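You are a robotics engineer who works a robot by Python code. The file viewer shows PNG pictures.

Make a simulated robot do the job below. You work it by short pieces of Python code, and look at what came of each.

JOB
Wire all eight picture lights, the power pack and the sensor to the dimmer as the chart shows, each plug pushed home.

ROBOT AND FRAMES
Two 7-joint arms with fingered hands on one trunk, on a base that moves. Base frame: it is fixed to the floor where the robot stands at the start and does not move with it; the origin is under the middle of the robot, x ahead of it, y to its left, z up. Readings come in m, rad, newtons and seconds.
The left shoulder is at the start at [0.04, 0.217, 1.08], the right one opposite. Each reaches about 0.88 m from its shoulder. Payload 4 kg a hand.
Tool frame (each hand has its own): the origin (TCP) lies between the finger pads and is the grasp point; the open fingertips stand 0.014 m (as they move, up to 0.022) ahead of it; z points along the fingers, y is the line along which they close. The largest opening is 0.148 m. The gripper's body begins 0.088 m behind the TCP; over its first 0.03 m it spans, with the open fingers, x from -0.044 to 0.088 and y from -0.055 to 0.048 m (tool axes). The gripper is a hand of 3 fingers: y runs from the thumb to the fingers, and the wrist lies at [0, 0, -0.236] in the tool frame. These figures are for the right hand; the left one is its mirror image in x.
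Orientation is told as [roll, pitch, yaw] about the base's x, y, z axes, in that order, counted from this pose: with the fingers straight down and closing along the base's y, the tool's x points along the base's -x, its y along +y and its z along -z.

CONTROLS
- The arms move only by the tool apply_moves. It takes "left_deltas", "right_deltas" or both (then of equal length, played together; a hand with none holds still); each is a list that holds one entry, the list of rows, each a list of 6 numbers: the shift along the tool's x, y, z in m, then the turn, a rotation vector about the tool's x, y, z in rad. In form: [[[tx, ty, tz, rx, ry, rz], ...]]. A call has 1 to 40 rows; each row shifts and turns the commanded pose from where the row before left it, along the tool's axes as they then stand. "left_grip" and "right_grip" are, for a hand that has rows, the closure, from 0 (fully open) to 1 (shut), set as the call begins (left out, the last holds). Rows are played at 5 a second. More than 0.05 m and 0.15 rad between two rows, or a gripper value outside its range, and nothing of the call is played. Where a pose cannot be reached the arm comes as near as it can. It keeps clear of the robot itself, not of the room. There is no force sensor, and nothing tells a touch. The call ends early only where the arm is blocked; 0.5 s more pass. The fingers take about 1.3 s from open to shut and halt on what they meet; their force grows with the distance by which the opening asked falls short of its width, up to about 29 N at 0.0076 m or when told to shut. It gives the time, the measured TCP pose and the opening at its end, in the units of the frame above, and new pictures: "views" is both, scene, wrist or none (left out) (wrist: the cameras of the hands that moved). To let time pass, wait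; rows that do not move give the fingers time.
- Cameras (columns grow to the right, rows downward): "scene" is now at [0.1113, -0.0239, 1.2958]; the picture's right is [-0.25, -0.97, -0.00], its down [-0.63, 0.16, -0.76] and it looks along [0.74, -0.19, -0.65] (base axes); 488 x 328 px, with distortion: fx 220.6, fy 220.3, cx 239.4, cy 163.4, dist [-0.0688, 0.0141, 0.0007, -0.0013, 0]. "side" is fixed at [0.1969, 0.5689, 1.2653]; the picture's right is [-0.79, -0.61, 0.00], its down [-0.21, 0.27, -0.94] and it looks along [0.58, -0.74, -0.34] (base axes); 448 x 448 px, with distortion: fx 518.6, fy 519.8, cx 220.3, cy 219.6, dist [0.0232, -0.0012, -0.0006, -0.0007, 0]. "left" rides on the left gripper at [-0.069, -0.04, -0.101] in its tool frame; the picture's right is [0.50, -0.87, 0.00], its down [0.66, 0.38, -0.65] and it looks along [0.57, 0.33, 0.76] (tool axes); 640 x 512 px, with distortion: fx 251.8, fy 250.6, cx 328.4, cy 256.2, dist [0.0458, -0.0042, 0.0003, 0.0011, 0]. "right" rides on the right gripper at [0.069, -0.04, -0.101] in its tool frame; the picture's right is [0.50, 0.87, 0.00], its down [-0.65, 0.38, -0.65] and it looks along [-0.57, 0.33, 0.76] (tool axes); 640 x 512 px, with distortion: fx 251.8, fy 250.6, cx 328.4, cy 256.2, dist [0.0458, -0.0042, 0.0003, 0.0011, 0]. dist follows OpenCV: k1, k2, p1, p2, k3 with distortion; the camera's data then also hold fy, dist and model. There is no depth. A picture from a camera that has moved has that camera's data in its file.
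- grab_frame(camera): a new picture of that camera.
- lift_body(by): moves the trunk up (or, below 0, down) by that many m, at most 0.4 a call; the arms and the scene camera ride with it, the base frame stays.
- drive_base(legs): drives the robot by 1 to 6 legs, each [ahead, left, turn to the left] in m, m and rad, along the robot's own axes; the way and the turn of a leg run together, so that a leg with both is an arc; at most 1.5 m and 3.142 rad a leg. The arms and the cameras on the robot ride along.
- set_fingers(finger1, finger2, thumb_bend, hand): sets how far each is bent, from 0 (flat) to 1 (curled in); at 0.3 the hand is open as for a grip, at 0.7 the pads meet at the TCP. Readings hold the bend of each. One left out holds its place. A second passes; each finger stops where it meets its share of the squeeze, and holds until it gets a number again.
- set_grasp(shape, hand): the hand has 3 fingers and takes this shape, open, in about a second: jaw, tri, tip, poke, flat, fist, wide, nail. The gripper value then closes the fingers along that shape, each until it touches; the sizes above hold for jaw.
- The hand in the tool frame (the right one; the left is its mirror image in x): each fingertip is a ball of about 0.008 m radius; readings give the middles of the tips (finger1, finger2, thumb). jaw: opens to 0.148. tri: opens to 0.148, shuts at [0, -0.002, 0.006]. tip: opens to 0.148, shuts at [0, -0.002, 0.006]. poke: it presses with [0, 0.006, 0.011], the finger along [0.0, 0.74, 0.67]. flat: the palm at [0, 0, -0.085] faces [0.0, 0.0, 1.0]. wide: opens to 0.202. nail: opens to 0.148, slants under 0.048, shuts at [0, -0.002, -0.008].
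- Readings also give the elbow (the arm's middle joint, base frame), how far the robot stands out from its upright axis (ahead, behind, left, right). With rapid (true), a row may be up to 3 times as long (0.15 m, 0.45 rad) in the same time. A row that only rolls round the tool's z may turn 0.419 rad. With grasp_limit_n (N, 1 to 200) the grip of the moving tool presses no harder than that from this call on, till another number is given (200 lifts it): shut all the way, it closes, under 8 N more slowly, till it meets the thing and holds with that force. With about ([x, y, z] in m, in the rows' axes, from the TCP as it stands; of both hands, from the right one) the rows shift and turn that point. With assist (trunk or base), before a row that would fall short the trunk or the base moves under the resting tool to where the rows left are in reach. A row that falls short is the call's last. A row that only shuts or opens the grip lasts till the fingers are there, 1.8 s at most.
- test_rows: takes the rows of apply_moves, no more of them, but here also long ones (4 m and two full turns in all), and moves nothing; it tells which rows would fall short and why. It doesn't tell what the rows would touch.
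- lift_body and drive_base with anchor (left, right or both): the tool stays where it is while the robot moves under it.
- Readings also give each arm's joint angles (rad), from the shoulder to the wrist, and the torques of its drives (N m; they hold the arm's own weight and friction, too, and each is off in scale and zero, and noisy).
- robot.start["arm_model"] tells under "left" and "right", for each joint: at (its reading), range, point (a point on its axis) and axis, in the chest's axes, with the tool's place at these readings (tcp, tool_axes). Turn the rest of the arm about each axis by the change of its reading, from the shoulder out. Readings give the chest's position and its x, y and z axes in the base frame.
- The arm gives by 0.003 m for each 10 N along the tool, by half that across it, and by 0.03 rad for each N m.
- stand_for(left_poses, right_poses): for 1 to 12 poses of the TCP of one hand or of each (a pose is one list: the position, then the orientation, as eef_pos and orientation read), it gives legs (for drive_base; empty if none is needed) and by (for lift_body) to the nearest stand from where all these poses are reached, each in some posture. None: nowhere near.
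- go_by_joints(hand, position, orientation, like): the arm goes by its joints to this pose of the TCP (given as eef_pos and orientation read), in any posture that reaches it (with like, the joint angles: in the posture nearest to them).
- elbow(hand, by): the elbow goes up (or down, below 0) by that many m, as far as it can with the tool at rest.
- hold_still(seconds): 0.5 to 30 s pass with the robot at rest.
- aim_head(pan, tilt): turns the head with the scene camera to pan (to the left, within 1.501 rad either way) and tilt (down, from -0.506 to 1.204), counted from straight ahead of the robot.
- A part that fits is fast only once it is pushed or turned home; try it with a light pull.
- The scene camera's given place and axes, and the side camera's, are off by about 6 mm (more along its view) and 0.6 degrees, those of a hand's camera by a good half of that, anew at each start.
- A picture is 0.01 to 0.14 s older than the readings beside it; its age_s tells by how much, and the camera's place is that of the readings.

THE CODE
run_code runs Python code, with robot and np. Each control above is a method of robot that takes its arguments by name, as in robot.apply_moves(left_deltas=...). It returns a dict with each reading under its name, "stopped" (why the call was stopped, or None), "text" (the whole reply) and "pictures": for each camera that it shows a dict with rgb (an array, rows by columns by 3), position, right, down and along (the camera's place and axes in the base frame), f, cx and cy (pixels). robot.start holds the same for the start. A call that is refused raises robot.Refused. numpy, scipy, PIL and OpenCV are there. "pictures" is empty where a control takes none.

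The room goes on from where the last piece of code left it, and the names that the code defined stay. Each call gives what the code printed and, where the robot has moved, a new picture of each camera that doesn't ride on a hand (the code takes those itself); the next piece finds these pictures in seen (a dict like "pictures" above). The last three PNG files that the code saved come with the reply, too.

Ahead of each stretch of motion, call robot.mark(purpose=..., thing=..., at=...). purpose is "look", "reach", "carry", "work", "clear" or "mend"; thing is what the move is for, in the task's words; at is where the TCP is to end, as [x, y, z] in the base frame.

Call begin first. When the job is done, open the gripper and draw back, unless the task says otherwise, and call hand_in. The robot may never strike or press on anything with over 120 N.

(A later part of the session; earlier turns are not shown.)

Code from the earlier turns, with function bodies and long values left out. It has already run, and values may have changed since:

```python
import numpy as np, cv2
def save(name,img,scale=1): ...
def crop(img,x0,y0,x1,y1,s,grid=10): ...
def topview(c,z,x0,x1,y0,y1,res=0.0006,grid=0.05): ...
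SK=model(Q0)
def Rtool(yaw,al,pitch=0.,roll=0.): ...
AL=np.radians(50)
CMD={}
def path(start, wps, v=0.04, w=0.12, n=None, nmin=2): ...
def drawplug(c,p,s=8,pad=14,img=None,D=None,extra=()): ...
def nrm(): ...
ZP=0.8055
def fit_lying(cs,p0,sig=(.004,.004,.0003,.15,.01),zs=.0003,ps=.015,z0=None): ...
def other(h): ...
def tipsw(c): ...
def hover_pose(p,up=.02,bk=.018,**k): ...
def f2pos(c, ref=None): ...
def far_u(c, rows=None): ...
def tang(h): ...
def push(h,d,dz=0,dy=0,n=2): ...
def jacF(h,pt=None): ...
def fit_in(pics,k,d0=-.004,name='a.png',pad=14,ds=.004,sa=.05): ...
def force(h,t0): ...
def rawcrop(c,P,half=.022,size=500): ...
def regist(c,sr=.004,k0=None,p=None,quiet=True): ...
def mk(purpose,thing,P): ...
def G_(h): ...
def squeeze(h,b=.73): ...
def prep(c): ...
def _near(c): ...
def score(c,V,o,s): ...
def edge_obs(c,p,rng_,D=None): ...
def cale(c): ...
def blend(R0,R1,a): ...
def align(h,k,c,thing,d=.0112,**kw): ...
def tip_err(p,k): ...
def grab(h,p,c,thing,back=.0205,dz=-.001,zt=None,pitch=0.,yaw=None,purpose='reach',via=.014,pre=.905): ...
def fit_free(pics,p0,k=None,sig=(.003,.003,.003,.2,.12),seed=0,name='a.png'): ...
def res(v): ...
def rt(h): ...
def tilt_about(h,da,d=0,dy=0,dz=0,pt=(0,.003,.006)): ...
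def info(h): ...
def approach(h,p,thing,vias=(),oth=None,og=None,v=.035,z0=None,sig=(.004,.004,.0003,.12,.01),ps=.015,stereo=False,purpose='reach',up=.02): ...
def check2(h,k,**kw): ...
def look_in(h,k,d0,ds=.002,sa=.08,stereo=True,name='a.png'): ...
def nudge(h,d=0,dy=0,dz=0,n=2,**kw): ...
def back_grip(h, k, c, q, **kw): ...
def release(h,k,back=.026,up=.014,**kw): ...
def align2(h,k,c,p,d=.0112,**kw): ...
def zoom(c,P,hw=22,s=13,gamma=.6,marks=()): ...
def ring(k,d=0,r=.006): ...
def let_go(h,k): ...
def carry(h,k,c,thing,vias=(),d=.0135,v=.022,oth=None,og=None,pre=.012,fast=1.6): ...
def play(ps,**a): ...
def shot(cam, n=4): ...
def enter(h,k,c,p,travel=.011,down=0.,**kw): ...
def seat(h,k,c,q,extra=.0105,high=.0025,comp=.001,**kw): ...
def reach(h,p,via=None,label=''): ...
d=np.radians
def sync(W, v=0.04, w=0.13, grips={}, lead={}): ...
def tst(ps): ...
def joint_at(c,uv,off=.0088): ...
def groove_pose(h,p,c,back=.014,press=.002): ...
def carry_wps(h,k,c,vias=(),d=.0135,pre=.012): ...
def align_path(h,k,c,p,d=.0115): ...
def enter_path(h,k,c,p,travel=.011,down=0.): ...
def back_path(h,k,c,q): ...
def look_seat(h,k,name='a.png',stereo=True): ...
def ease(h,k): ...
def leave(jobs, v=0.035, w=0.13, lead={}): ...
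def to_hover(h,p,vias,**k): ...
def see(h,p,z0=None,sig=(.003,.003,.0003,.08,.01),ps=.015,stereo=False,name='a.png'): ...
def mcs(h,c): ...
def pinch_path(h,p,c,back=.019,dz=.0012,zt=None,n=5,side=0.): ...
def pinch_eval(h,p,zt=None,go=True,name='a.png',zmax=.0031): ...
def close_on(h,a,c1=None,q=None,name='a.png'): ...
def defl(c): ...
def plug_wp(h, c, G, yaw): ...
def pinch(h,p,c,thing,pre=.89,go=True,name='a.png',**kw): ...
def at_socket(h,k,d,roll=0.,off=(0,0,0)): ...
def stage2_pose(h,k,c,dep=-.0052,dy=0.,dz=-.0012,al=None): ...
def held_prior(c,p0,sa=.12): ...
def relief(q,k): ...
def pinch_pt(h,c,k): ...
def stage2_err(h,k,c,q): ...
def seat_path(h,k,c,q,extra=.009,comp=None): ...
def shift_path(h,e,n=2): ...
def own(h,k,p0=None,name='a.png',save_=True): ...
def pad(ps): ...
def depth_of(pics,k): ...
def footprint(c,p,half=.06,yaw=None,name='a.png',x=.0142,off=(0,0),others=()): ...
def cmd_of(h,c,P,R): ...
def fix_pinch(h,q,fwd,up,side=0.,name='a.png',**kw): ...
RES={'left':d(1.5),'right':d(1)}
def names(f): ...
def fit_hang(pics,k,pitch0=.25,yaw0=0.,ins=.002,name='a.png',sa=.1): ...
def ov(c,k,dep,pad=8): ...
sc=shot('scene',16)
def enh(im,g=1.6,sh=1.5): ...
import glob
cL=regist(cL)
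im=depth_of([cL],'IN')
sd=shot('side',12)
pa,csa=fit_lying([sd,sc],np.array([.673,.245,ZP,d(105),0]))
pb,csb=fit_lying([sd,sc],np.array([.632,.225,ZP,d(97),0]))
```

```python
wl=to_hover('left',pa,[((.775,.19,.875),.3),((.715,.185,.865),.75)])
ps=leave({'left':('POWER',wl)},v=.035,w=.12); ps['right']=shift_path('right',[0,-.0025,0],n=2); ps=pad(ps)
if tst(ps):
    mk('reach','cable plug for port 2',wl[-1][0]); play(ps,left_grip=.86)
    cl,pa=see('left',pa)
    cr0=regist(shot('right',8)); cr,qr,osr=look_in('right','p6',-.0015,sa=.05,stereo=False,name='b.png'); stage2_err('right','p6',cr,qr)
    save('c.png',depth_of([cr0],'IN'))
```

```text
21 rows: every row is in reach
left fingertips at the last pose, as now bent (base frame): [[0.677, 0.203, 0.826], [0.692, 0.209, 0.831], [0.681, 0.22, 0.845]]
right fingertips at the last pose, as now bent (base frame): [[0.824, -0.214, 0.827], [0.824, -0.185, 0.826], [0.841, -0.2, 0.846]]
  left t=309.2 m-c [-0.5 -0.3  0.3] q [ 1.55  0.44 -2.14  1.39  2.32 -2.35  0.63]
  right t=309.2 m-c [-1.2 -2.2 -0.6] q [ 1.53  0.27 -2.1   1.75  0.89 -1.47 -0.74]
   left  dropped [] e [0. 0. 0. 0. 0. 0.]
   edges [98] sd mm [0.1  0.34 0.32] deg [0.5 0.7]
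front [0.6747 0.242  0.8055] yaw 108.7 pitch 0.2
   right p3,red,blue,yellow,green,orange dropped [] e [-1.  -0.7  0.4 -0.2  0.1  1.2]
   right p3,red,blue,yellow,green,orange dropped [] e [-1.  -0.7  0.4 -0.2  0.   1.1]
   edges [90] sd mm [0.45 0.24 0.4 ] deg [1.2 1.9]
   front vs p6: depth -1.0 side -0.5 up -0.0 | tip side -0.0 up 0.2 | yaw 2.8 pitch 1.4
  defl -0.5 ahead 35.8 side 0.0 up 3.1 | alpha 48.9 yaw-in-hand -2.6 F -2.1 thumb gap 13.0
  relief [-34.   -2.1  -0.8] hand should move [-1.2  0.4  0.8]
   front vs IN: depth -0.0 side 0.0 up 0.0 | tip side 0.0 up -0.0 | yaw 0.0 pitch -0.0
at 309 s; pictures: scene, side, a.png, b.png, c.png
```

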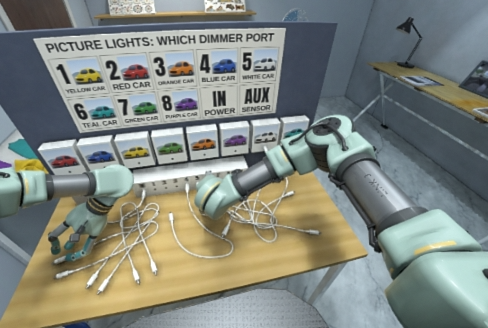

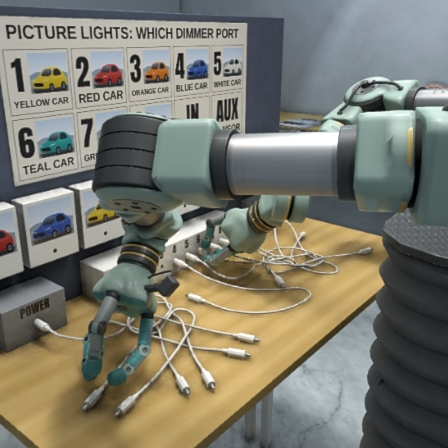

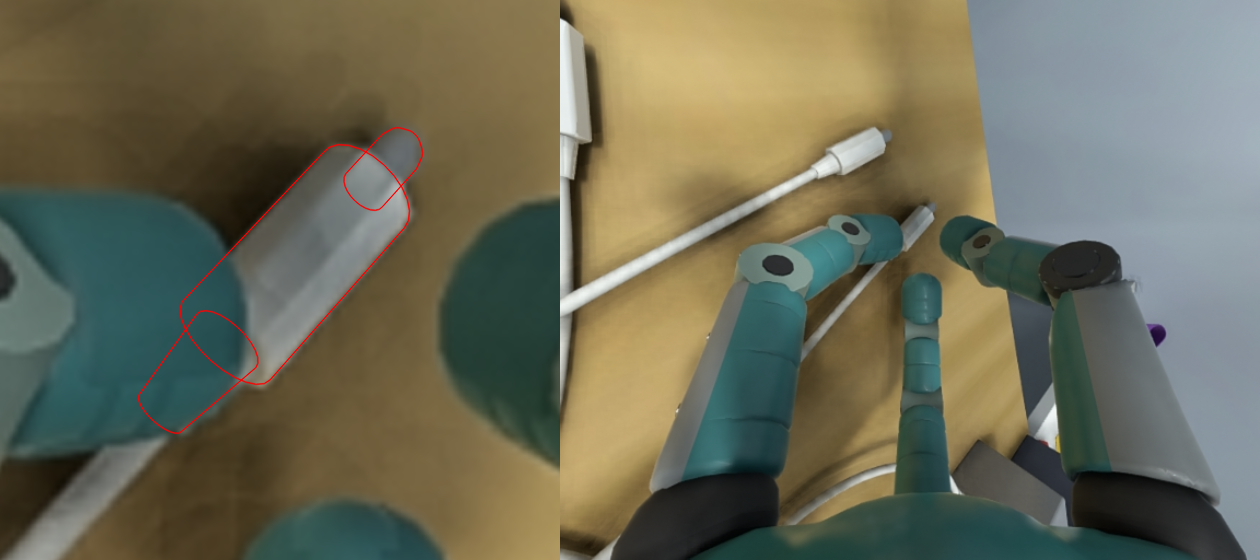

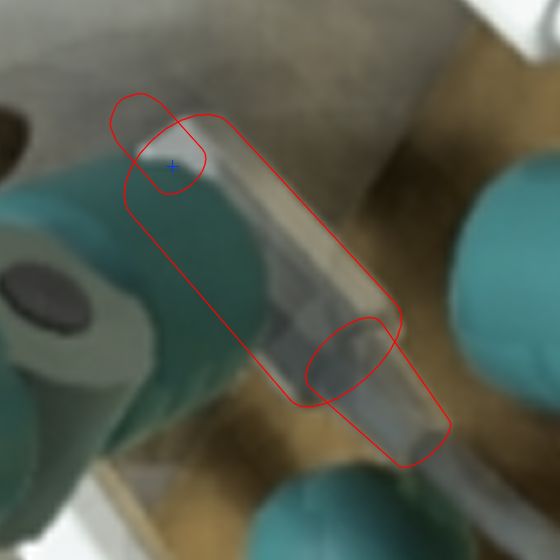

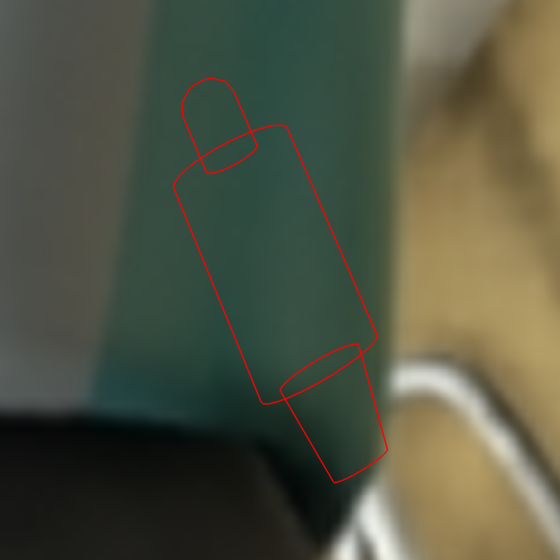

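```python
squeeze('right'); cr1=regist(shot('right',8))
z0=zoom(cr0,SK['p6']-.012*nrm(),26,13); c_=dict(cr0); c_['rgb']=cr1['rgb']; z1=zoom(c_,SK['p6']-.012*nrm(),26,13)
for z in(z0,z1):
    for u in range(0,676,52): z[u,::4]=(255,0,0); z[::4,u]=(255,0,0)
save('c.png',np.hstack([z0,z1]))
cr,qr,osr=look_in('right','p6',-.001,sa=.05,stereo=False,name='b.png')
ps={'right':seat_path('right','p6',cr,qr,extra=.006),'left':pinch_path('left',pa,cl,back=.0195,dz=.0008)}
mk('work','port 6 plug (right) and cable plug for port 2 (left)',ps['right'][-1][0]); play(pad(ps),left_grip=.89,grasp_limit_n=200)
o=look_seat('right','p6',name='b.png',stereo=False); cr=o[0]
cl,pa2=pinch_eval('left',pa,go=False)
```

```text
tips [[7.8, 1.0, 5.2], [-8.1, 2.7, 5.3], [-0.1, -16.3, 5.6]]
   right p3,red,blue,yellow,green,orange dropped [] e [-0.6  0.4 -0.1 -0.7  0.2  0.3]
   right p3,red,blue,yellow,green,orange dropped [] e [-0.6  0.4 -0.1 -0.7  0.2  0.3]
   edges [34] sd mm [0.57 0.28 0.44] deg [1.5 2.4]
   front vs p6: depth 0.2 side -0.2 up -0.1 | tip side 0.1 up 0.1 | yaw 2.3 pitch 1.5
  defl 3.1 ahead 34.9 side -0.2 up -1.6 | alpha 48.6 yaw-in-hand -1.9 F 2.2 thumb gap 14.7
  settled m-c [0.4 0.8 0.1]
  right t=312.3 m-c [-6.  -1.9 -2.3] q [ 1.54  0.26 -2.1   1.73  0.9  -1.44 -0.77]
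  left t=312.3 m-c [-2.4 -0.9  2. ] q [ 1.5   0.49 -2.12  1.42  2.22 -2.32  0.6 ]
   right p3,red,blue,yellow,green,orange dropped [] e [ 1.2 -0.3  0.9 -1.7 -0.4  0.9]
   edges [44] sd mm [0.69 0.27 0.44] deg [2.  2.9]
   front vs p6: depth -0.2 side -0.2 up 0.0 | tip side 0.1 up -0.5 | yaw 1.6 pitch -3.0
  defl -2.6 ahead 32.8 side 1.4 up 1.5 | alpha 52.6 yaw-in-hand -1.2 F 8.9 thumb gap 10.2
   r [9.7 9.9] t [-0.8 -1.4] z [4.7 5.1] pinch [-33.1   0.3   0.3]
   left  dropped [] e [0. 0. 0. 0. 0. 0.]
   edges [107] sd mm [0.13 0.27 0.28] deg [0.4 0.7]
front [0.6733 0.2396 0.8054] yaw 104.9 pitch 0.1
  settled m-c [-1.  -1.4 -0.1]
  left before squeeze: behind 19.6 side 0.1 tips above axis 0.5 defl 1.1 yaw err 4.0
  NOT squeezed
at 312 s; pictures: scene, side, c.png, b.png, a.png
```

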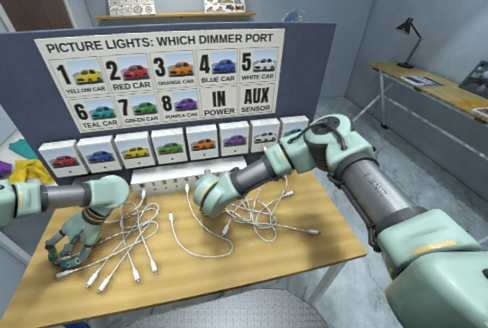

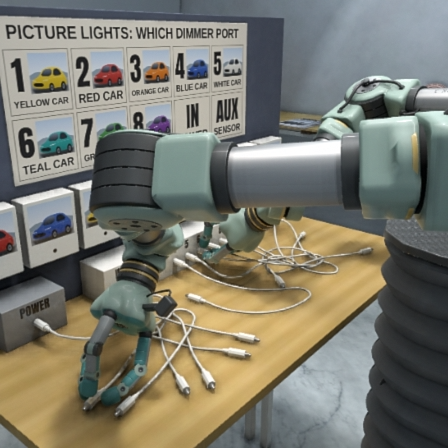

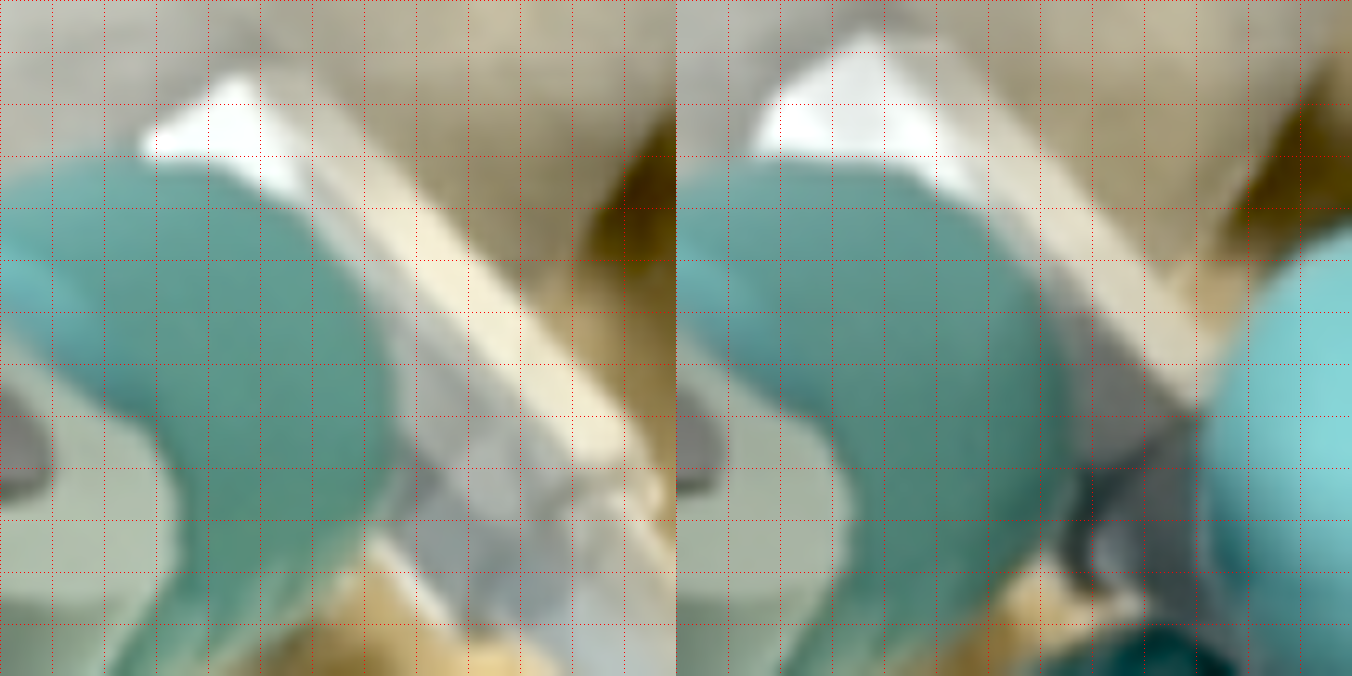

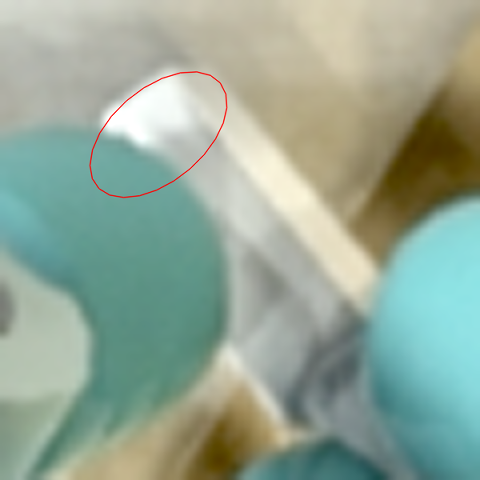

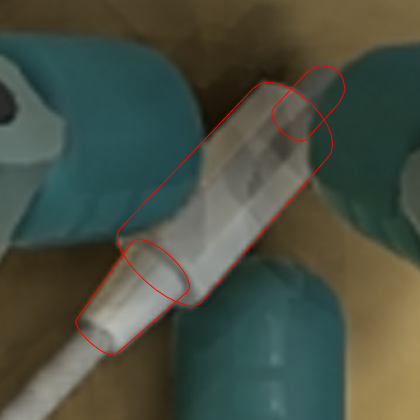

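```python
sc=shot('scene',12); sd=shot('side',12)
save('a.png',topview(cale(sc),ZP,.5,.93,-.62,-.05,res=.0005))
save('b.png',topview(cale(sd),ZP,.5,.93,-.62,-.05,res=.0005))
save('c.png',topview(cale(sd),ZP,.54,.88,-.08,.26,res=.00035))
```

```text
at 312 s; pictures: a.png, b.png, c.png
```

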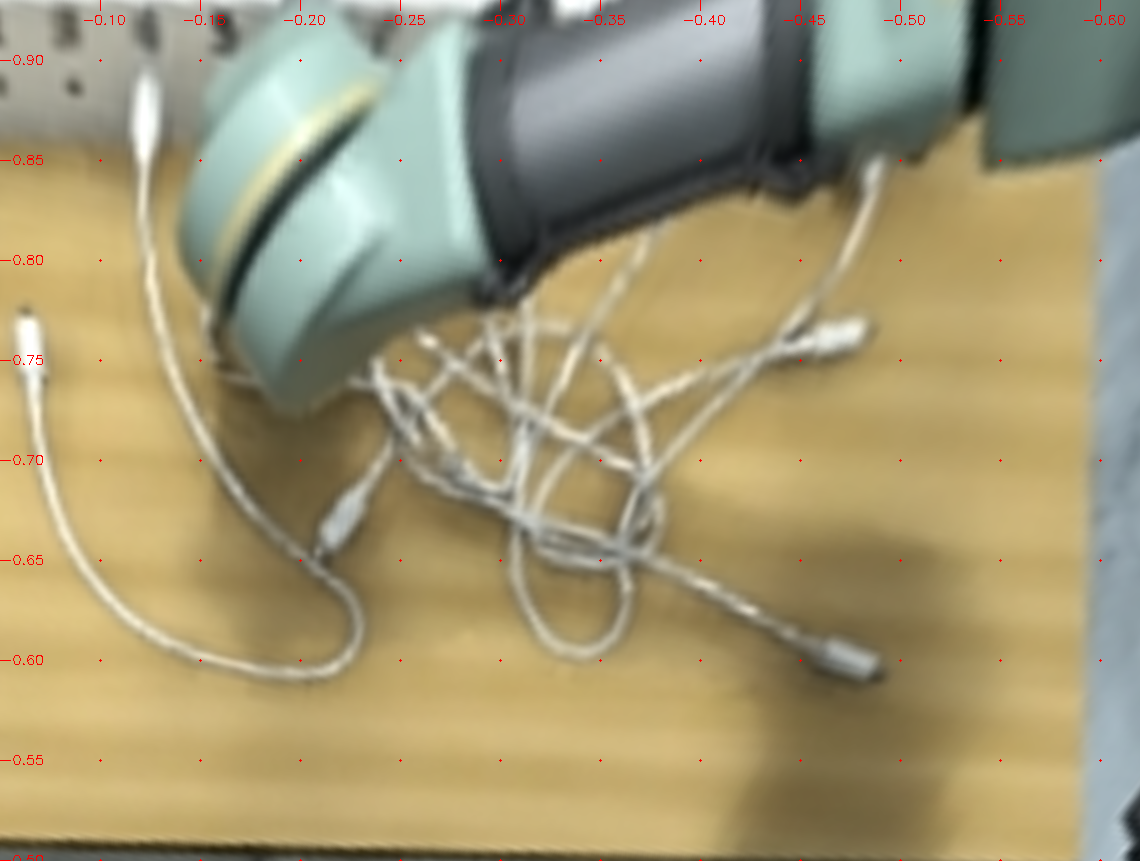

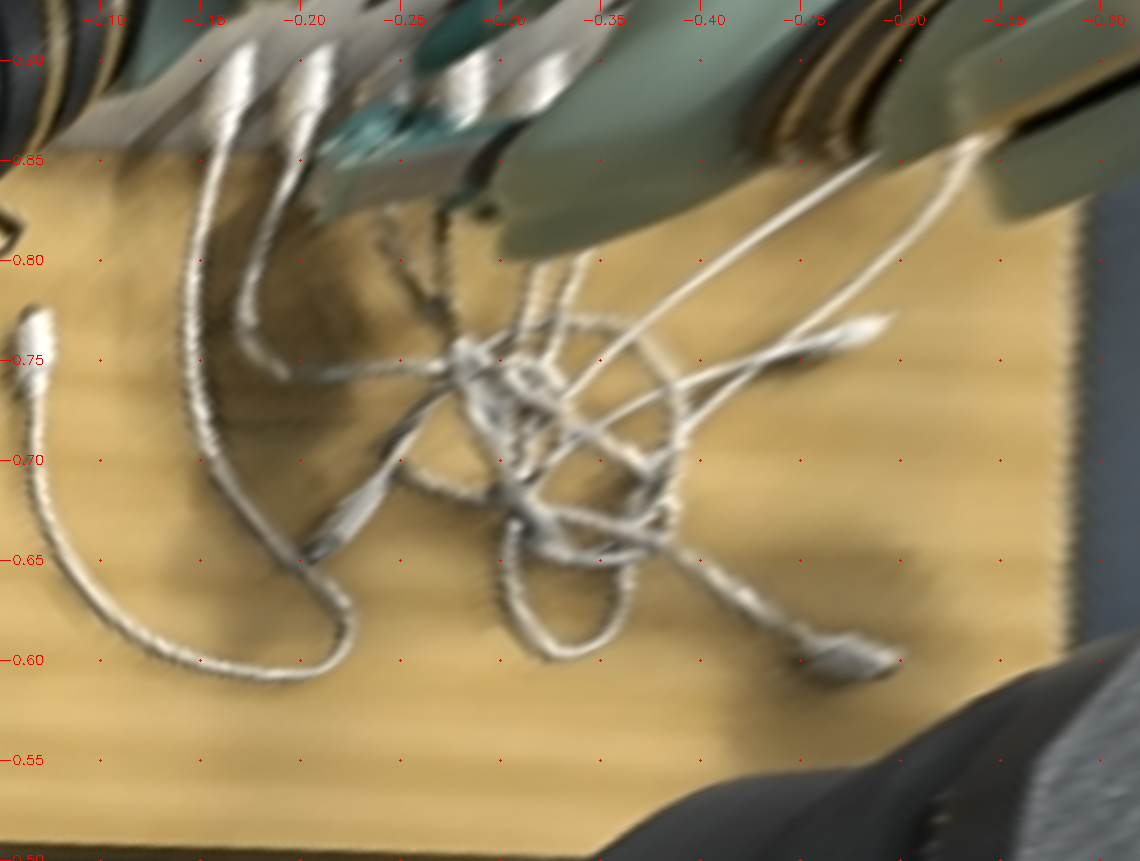

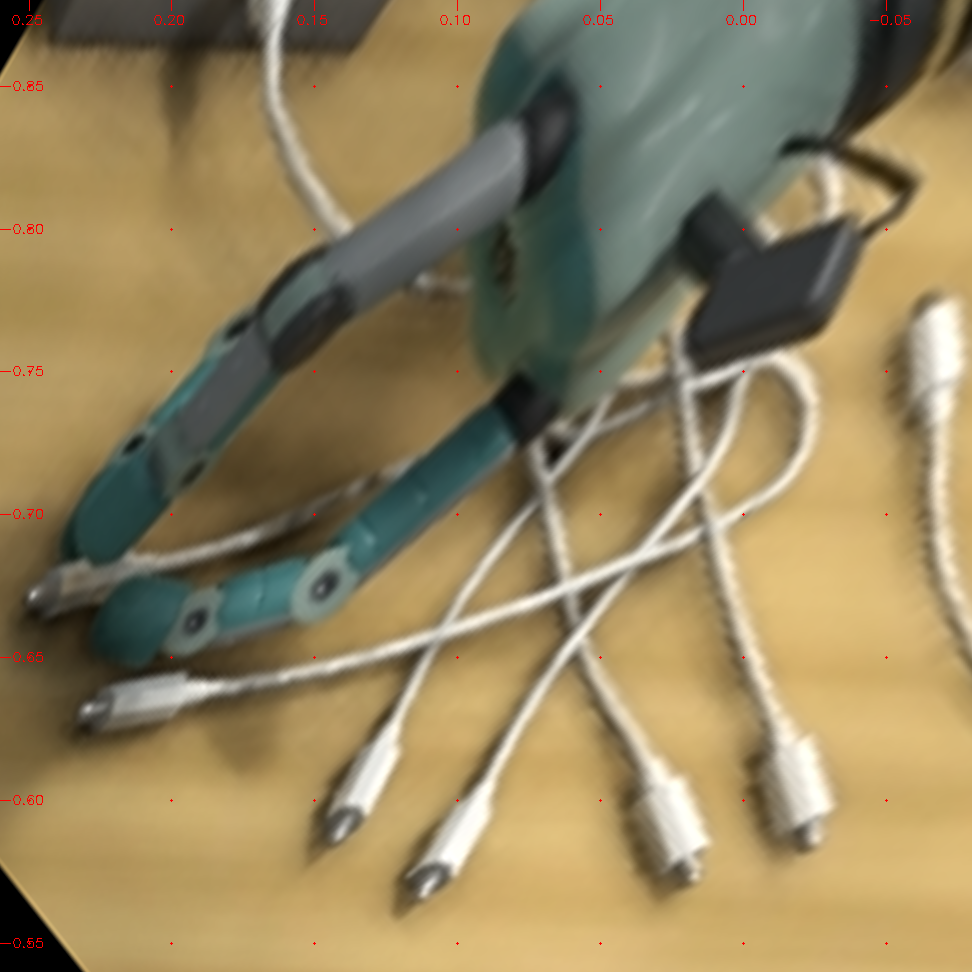

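```python
pR,csR=fit_lying([sc,sd],np.array([.595,-.485,ZP,d(-110),0]))
reach('right',pR)
Hr=hover_pose(pR); Rc=CMD['right'][1]
ps=leave({'right':('p6',[(np.array([.775,-.215,.885]),blend(Rc,Hr[1],.08)),(np.array([.715,-.27,.905]),blend(Rc,Hr[1],.3))])},v=.035,w=.12)
Pc,Rl=CMD['left']; ps['left']=path(CMD['left'],[(Pc+[0,0,.0008],Rl)],n=2); ps=pad(ps)
if tst(ps):
    mk('reach','cable plug for the purple light',Hr[0]); play(ps,right_grip=.875)
    cl,pa2=pinch_eval('left',pa2)
    cr=regist(shot('right',6)); save('b.png',cr['rgb'],1.8); save('c.png',topview(cale(cr),ZP,.56,.88,-.5,-.12,res=.00035))
```

```text
edges [45, 40] sd mm [0.57 1.13 0.34] deg [2.2 0.8]
front [ 0.5984 -0.479   0.8056] yaw -111.1 pitch 0.2
 right 17 every row is in reach | q [ 1.74  0.28 -2.48  1.71  2.36 -1.91  0.68] err 0.0000
10 rows: every row is in reach
left fingertips at the last pose, as now bent (base frame): [[0.666, 0.218, 0.808], [0.693, 0.227, 0.808], [0.675, 0.237, 0.825]]
right fingertips at the last pose, as now bent (base frame): [[0.71, -0.279, 0.897], [0.719, -0.266, 0.897], [0.727, -0.281, 0.914]]
  right t=315.0 m-c [-0.6 -2.1  1.3] q [ 1.76  0.17 -2.17  2.08  1.7  -2.14  0.19]
  left t=315.0 m-c [-1.   0.2  3.5] q [ 1.51  0.49 -2.12  1.43  2.22 -2.32  0.6 ]
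   left  dropped [] e [0. 0. 0. 0. 0. 0.]
   edges [115] sd mm [0.13 0.28 0.29] deg [0.4 0.7]
front [0.6733 0.24   0.8055] yaw 108.0 pitch 0.5
  settled m-c [-0.  -0.9  0.6]
  left before squeeze: behind 19.7 side -0.1 tips above axis 1.9 defl -0.3 yaw err 0.8
   tips [[-12.0, 4.7, 6.6], [10.7, 4.7, 7.5], [-0.5, -15.2, 6.3]]
   left  dropped [] e [0. 0. 0. 0. 0. 0.]
   edges [98] sd mm [0.16 0.38 0.41] deg [0.5 0.9]
front [0.6721 0.2432 0.8055] yaw 108.2 pitch 0.6 | ahead 20.1 side -0.5 up -1.9 | alpha 49.6 yaw-in-hand 0.8
  after squeeze: defl 2.7
   right p1,p2,p3,purple dropped [] e [ 0.2 -0.2  0.1 -0.8  0.1  0.6]
at 316 s; pictures: scene, side, a.png, b.png, c.png
```

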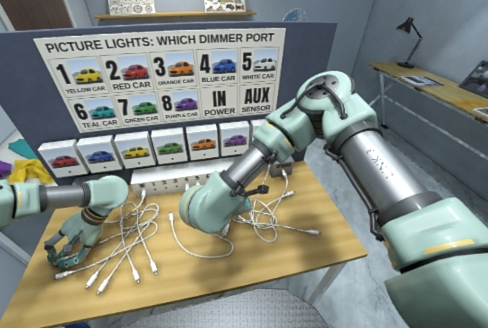

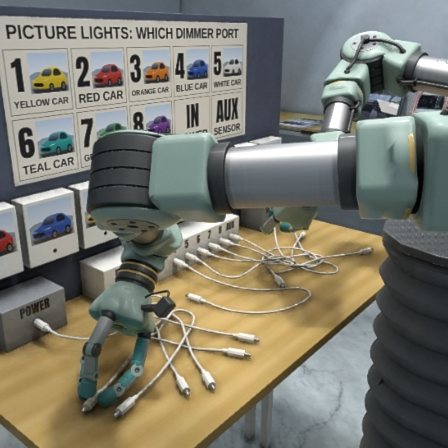

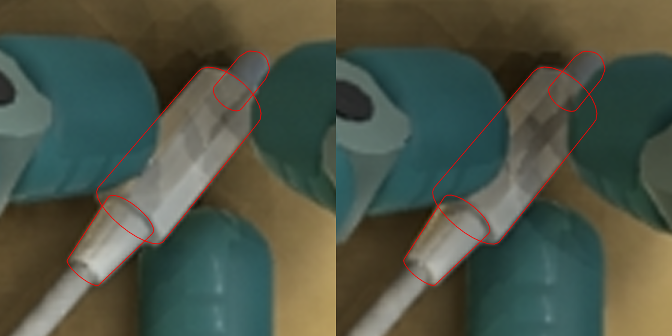

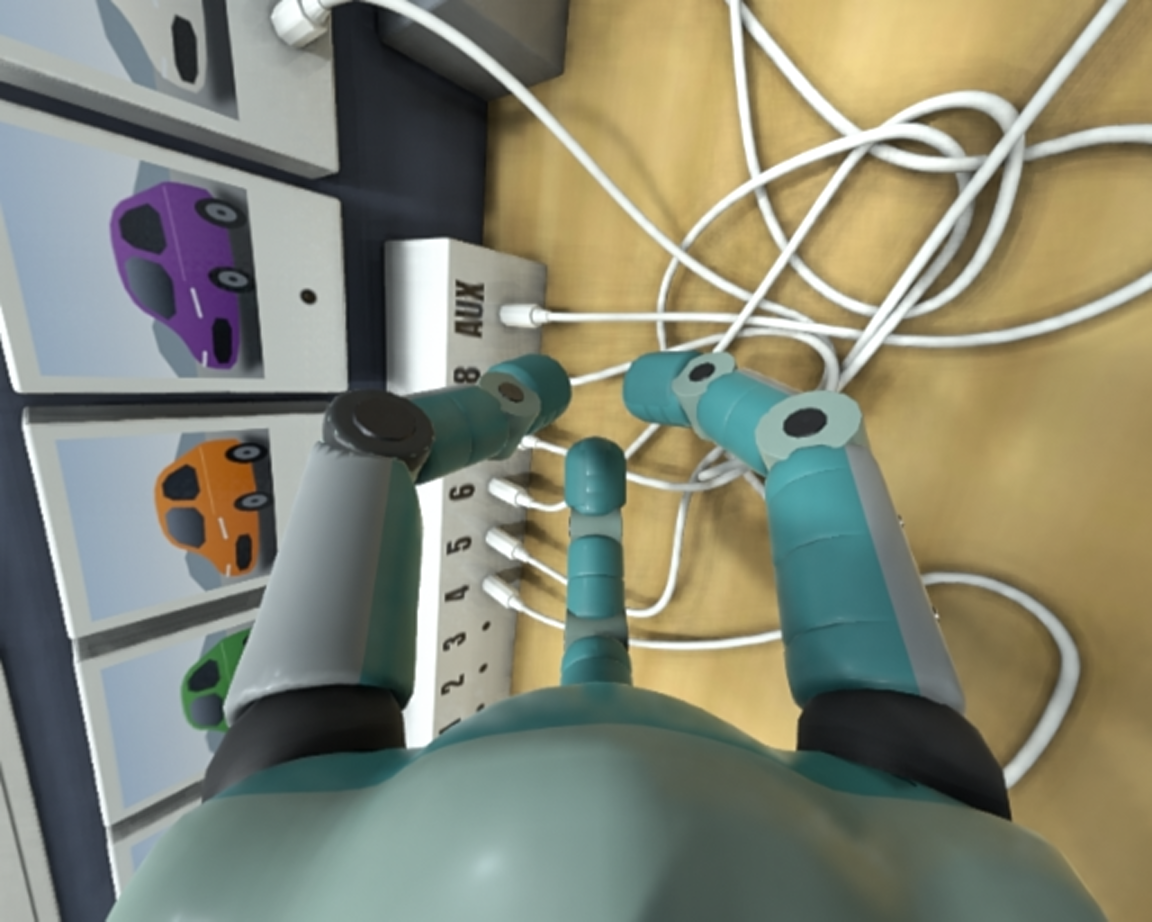

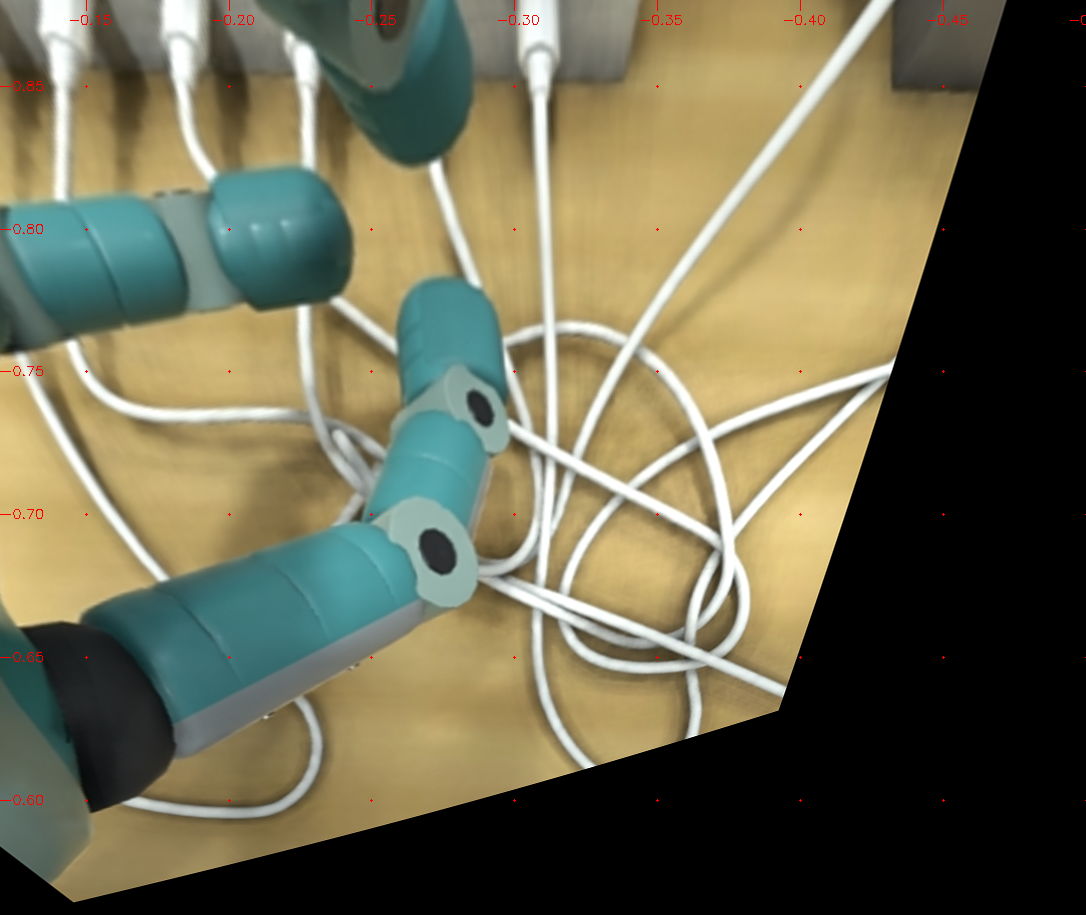

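```python
RES['left']=0.; RES['right']=0.
vl=[plug_wp('left',cl,G,d(y)) for G,y in(((.677,.226,.83),107),((.705,.20,.872),86),((.74,.13,.89),56),((.775,.045,.886),26),((.80,-.03,.86),5))]
wl=vl+carry_wps('left','p2',cl)
wr=to_hover('right',pR,[((.665,-.36,.905),.55),((.625,-.425,.865),.95)])
ps={'left':path(CMD['left'],wl,v=.022,w=.085),'right':path(CMD['right'],wr,v=.025,w=.1)}; ps=pad(ps)
if tst(ps):
    mk('carry','cable plug to port 2',wl[-1][0]); play(ps)
    cl,ql=own('left','p2')
    cr,pR=see('right',pR,name='b.png')
```

```text
27 rows: every row is in reach
left fingertips at the last pose, as now bent (base frame): [[0.83, -0.043, 0.831], [0.83, -0.066, 0.831], [0.842, -0.056, 0.847]]
right fingertips at the last pose, as now bent (base frame): [[0.598, -0.44, 0.823], [0.626, -0.451, 0.824], [0.606, -0.461, 0.843]]
  left t=322.4 m-c [ 0.1  0.7 -0.3] q [ 1.31  0.46 -1.72  1.81  0.85 -1.55 -1.09]
  right t=322.4 m-c [ 0.2 -2.4 -0.7] q [ 1.68  0.37 -2.33  1.73  2.39 -2.13  0.83]
   left p1,p2,green,orange,purple dropped [] e [ 0.4 -0.1  0.5 -0.1 -0.3 -0.1]
   edges [97] sd mm [0.33 0.3  0.45] deg [0.5 0.9]
   ahead 20.4 side -0.9 up -4.7 | alpha 50.9 yaw-in-hand 4.9 defl 0.4
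   front vs p2: depth -14.0 side -3.0 up -4.8 | tip side -3.7 up -5.2 | yaw -4.3 pitch -2.0
   right  dropped [] e [0. 0. 0. 0. 0. 0.]
   edges [93] sd mm [0.1  0.33 0.32] deg [0.5 0.7]
front [ 0.5967 -0.4856  0.8056] yaw -112.5 pitch 0.2
at 324 s; pictures: scene, side, a.png, b.png
```

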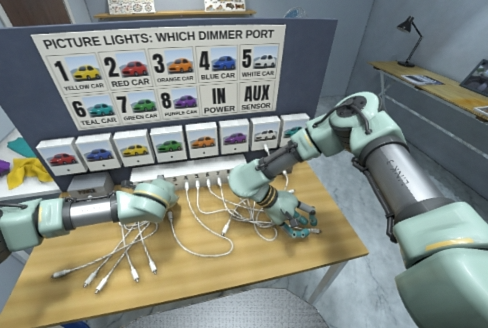

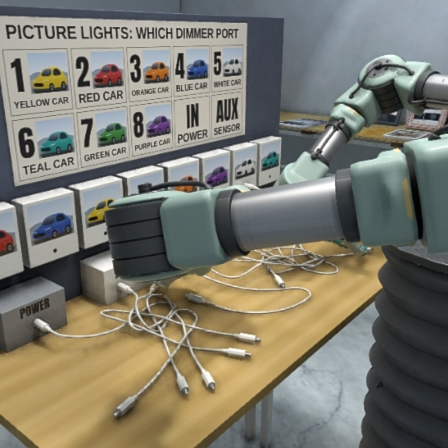

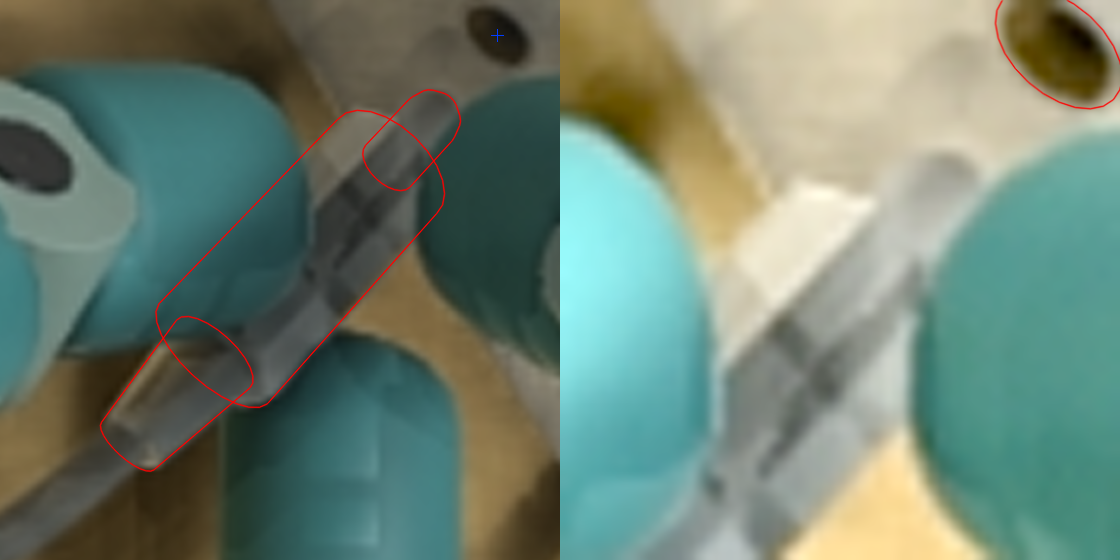

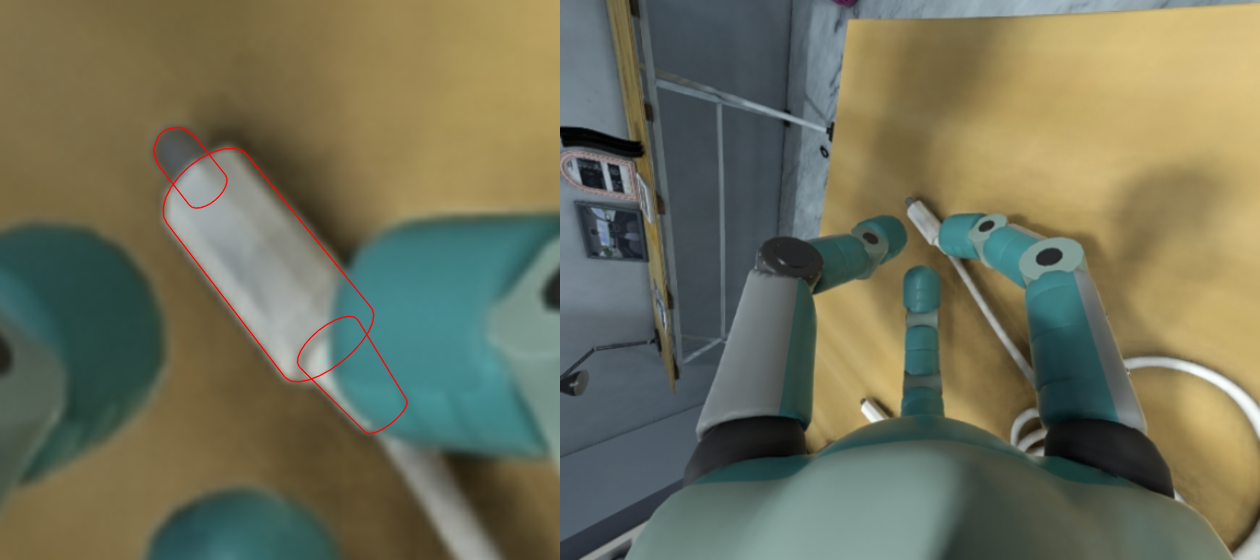

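```python
RES['left']=d(-1.5)
ps={'left':align_path('left','p2',cl,ql,.012),'right':pinch_path('right',pR,cr,back=.0195,dz=.0014)}
mk('carry','cable plug to port 2 (left), reach the purple end (right)',ps['left'][-1][0]); play(pad(ps),right_grip=.89,grasp_limit_n=200)
cl,ql=own('left','p2')
cr,pR2=pinch_eval('right',pR,name='b.png',go=False)
```

```text
settled m-c [-0.  -2.6 -0.9]
  left t=325.5 m-c [-1.   0.5 -0.8] q [ 1.3   0.45 -1.71  1.81  0.83 -1.61 -1.02]
  right t=325.5 m-c [ 0.1 -1.3  1.9] q [ 1.63  0.44 -2.29  1.73  2.34 -2.16  0.85]
   left p1,p2,green,orange dropped [] e [-1.3  0.4  1.1 -1.7  0.8 -0.1]
   edges [13] sd mm [2.03 0.8  1.2 ] deg [1.9 2.5]
   ahead 20.6 side -0.8 up -3.8 | alpha 50.8 yaw-in-hand 5.3 defl -2.2
   front vs p2: depth -12.4 side 0.3 up 1.4 | tip side -0.1 up 1.5 | yaw -2.1 pitch 0.2
   right  dropped [] e [0. 0. 0. 0. 0. 0.]
   edges [110] sd mm [0.11 0.26 0.27] deg [0.4 0.6]
front [ 0.5964 -0.4843  0.8056] yaw -113.3 pitch -0.1
  settled m-c [ 0.5 -2.5 -0.2]
  right before squeeze: behind 18.4 side -1.2 tips above axis 0.8 defl 1.2 yaw err 0.5
  NOT squeezed
at 326 s; pictures: scene, side, a.png, b.png
```

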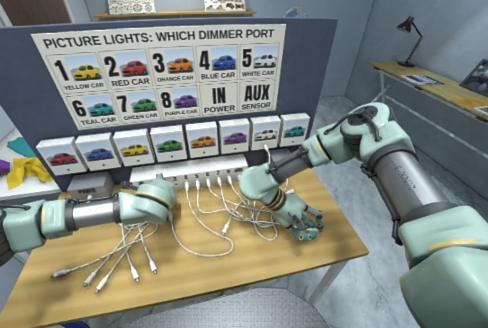

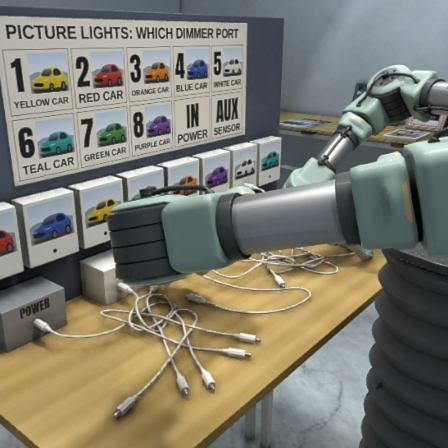

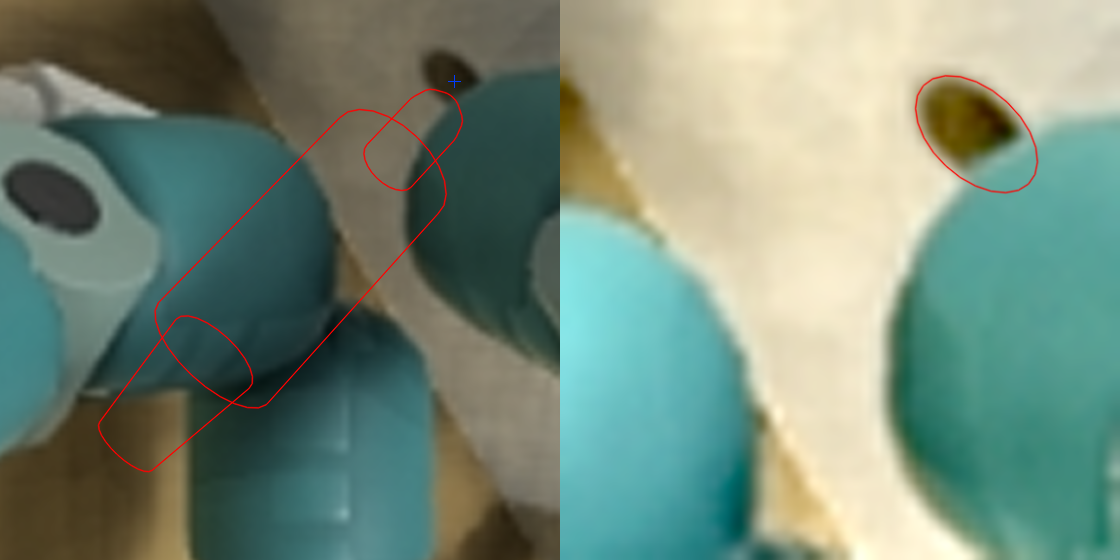

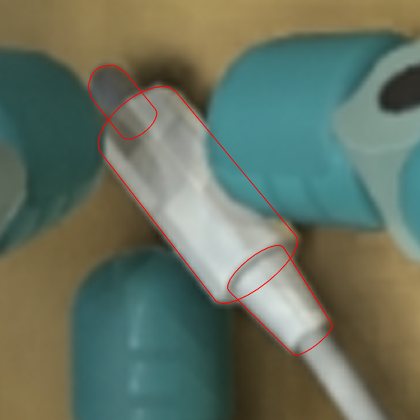

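```python
cl=regist(shot('left',6)); sd=shot('side',10); sc=shot('scene',10)
save('a.png',cl['rgb'],1.6)
save('b.png',topview(cale(cl),ZP,.70,.90,-.13,.12,res=.00025,grid=.02))
save('c.png',topview(cale(sd),ZP,.54,.88,-.14,.26,res=.0004))
```

```text
left p1,green,orange dropped ['p2'] e [-1.1  0.4  1.1 -2.2  0.2 -0.5]
at 326 s; pictures: a.png, b.png, c.png
```

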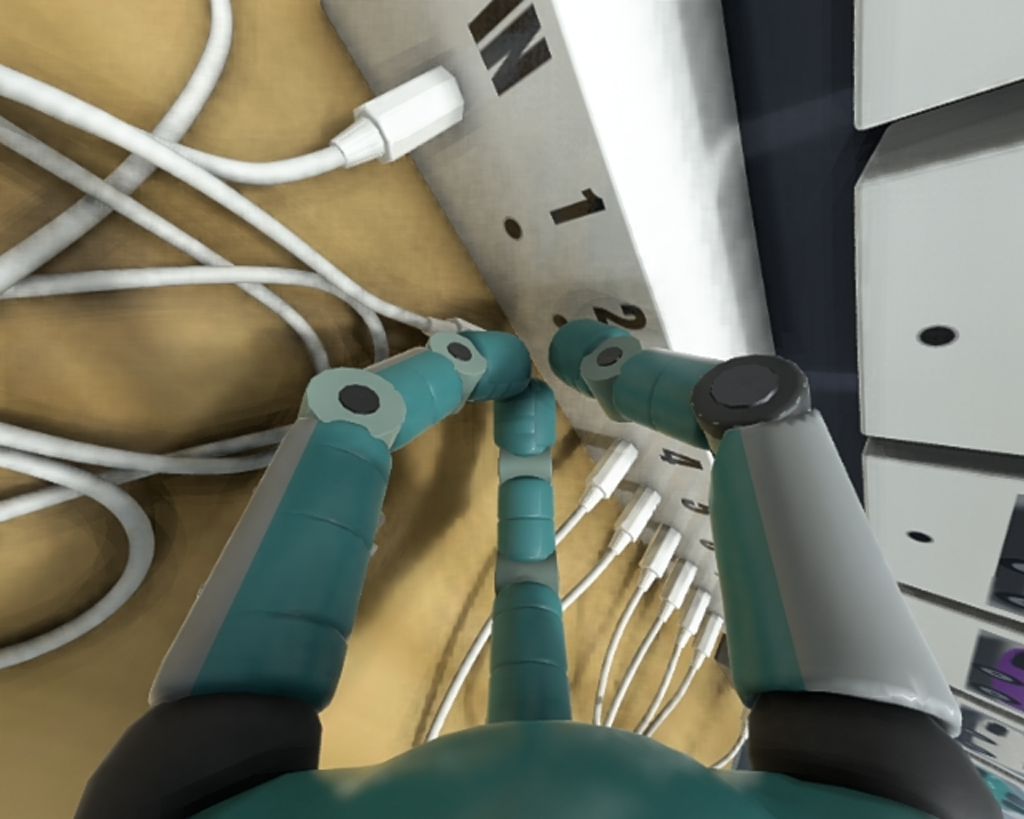

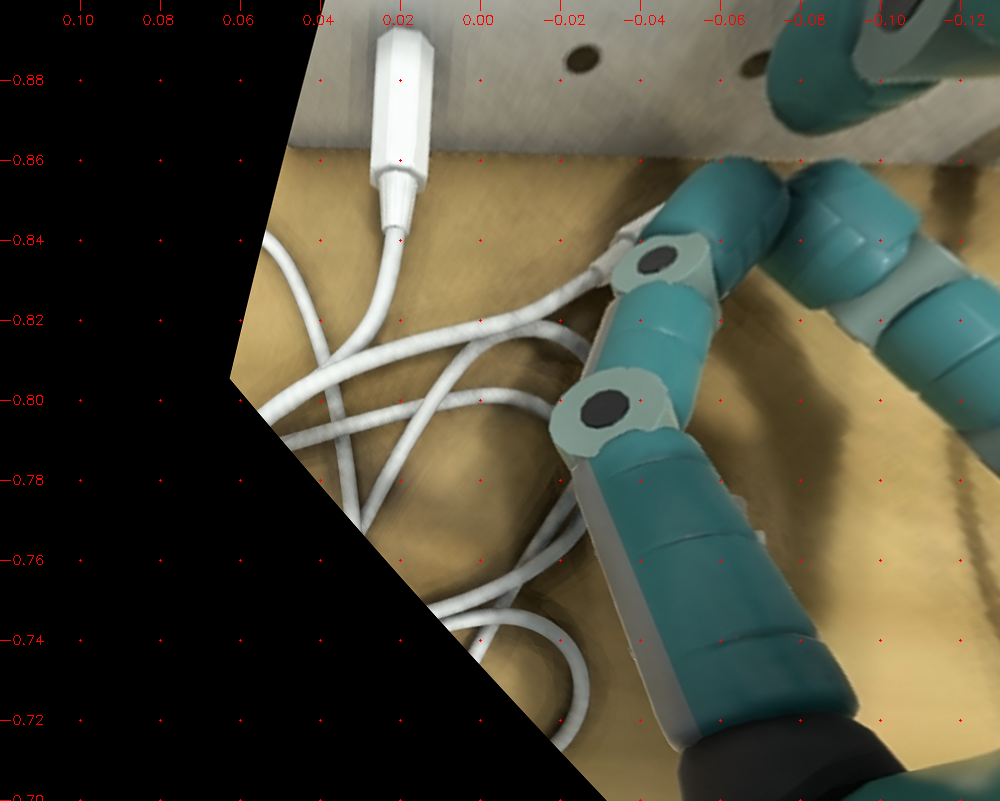

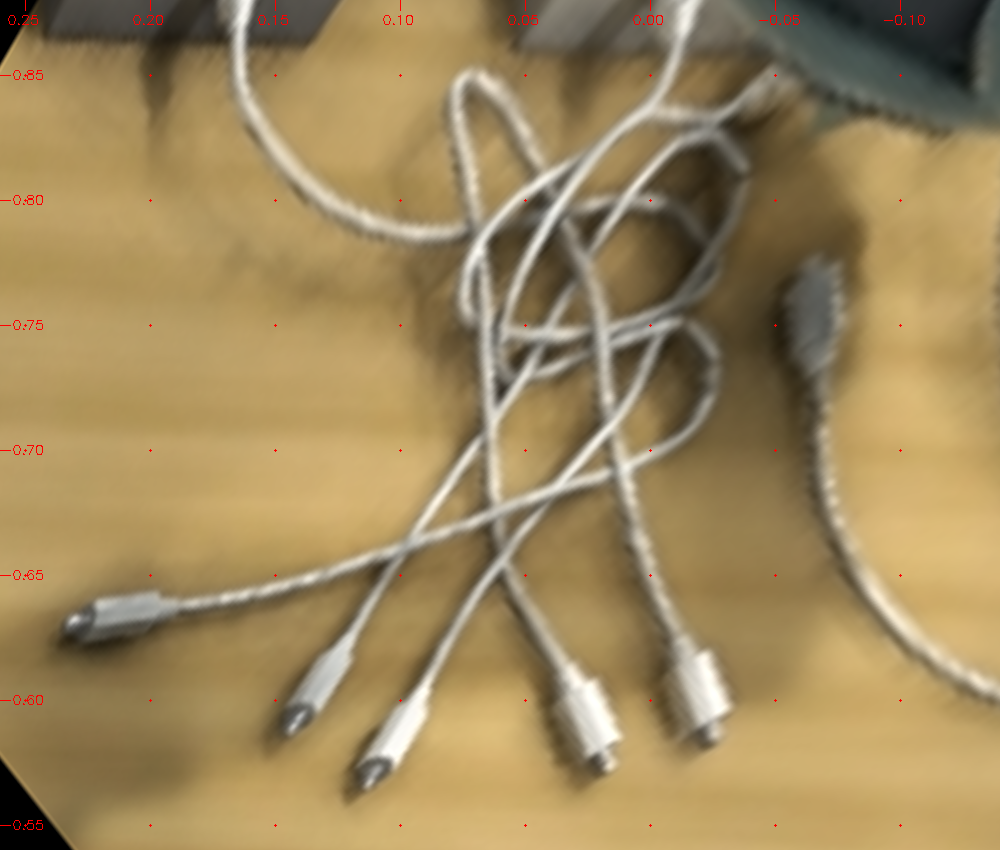

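```python
Pc,Rc=CMD['left']; Rl=Rtool(d(0),AL)
ps={'left':path(CMD['left'],[(Pc+[-.025,0,.028],Rl),(np.array([.738,-.028,.908]),Rl)],v=.03)}
if tst(ps):
    mk('look','crossings of the left heap',ps['left'][-1][0]); play(ps,left_grip=.89)
    cl=regist(shot('left',10)); HL=cl
    save('a.png',cl['rgb'],2); save('b.png',topview(cale(cl),ZP-.002,.63,.88,-.08,.14,res=.0002,grid=.02))
```

```text
6 rows: every row is in reach
left fingertips at the last pose, as now bent (base frame): [[0.739, -0.021, 0.901], [0.738, -0.034, 0.9], [0.753, -0.028, 0.916]]
  left t=327.4 m-c [-1.3  0.3 -1.1] q [ 1.38  0.58 -1.69  2.26  1.09 -1.99 -0.79]
   left p1,p2,p3,green dropped ['orange'] e [ 0.5  0.1  0.5 -0.6  0.1  0.7]
at 327 s; pictures: scene, side, a.png, b.png
```

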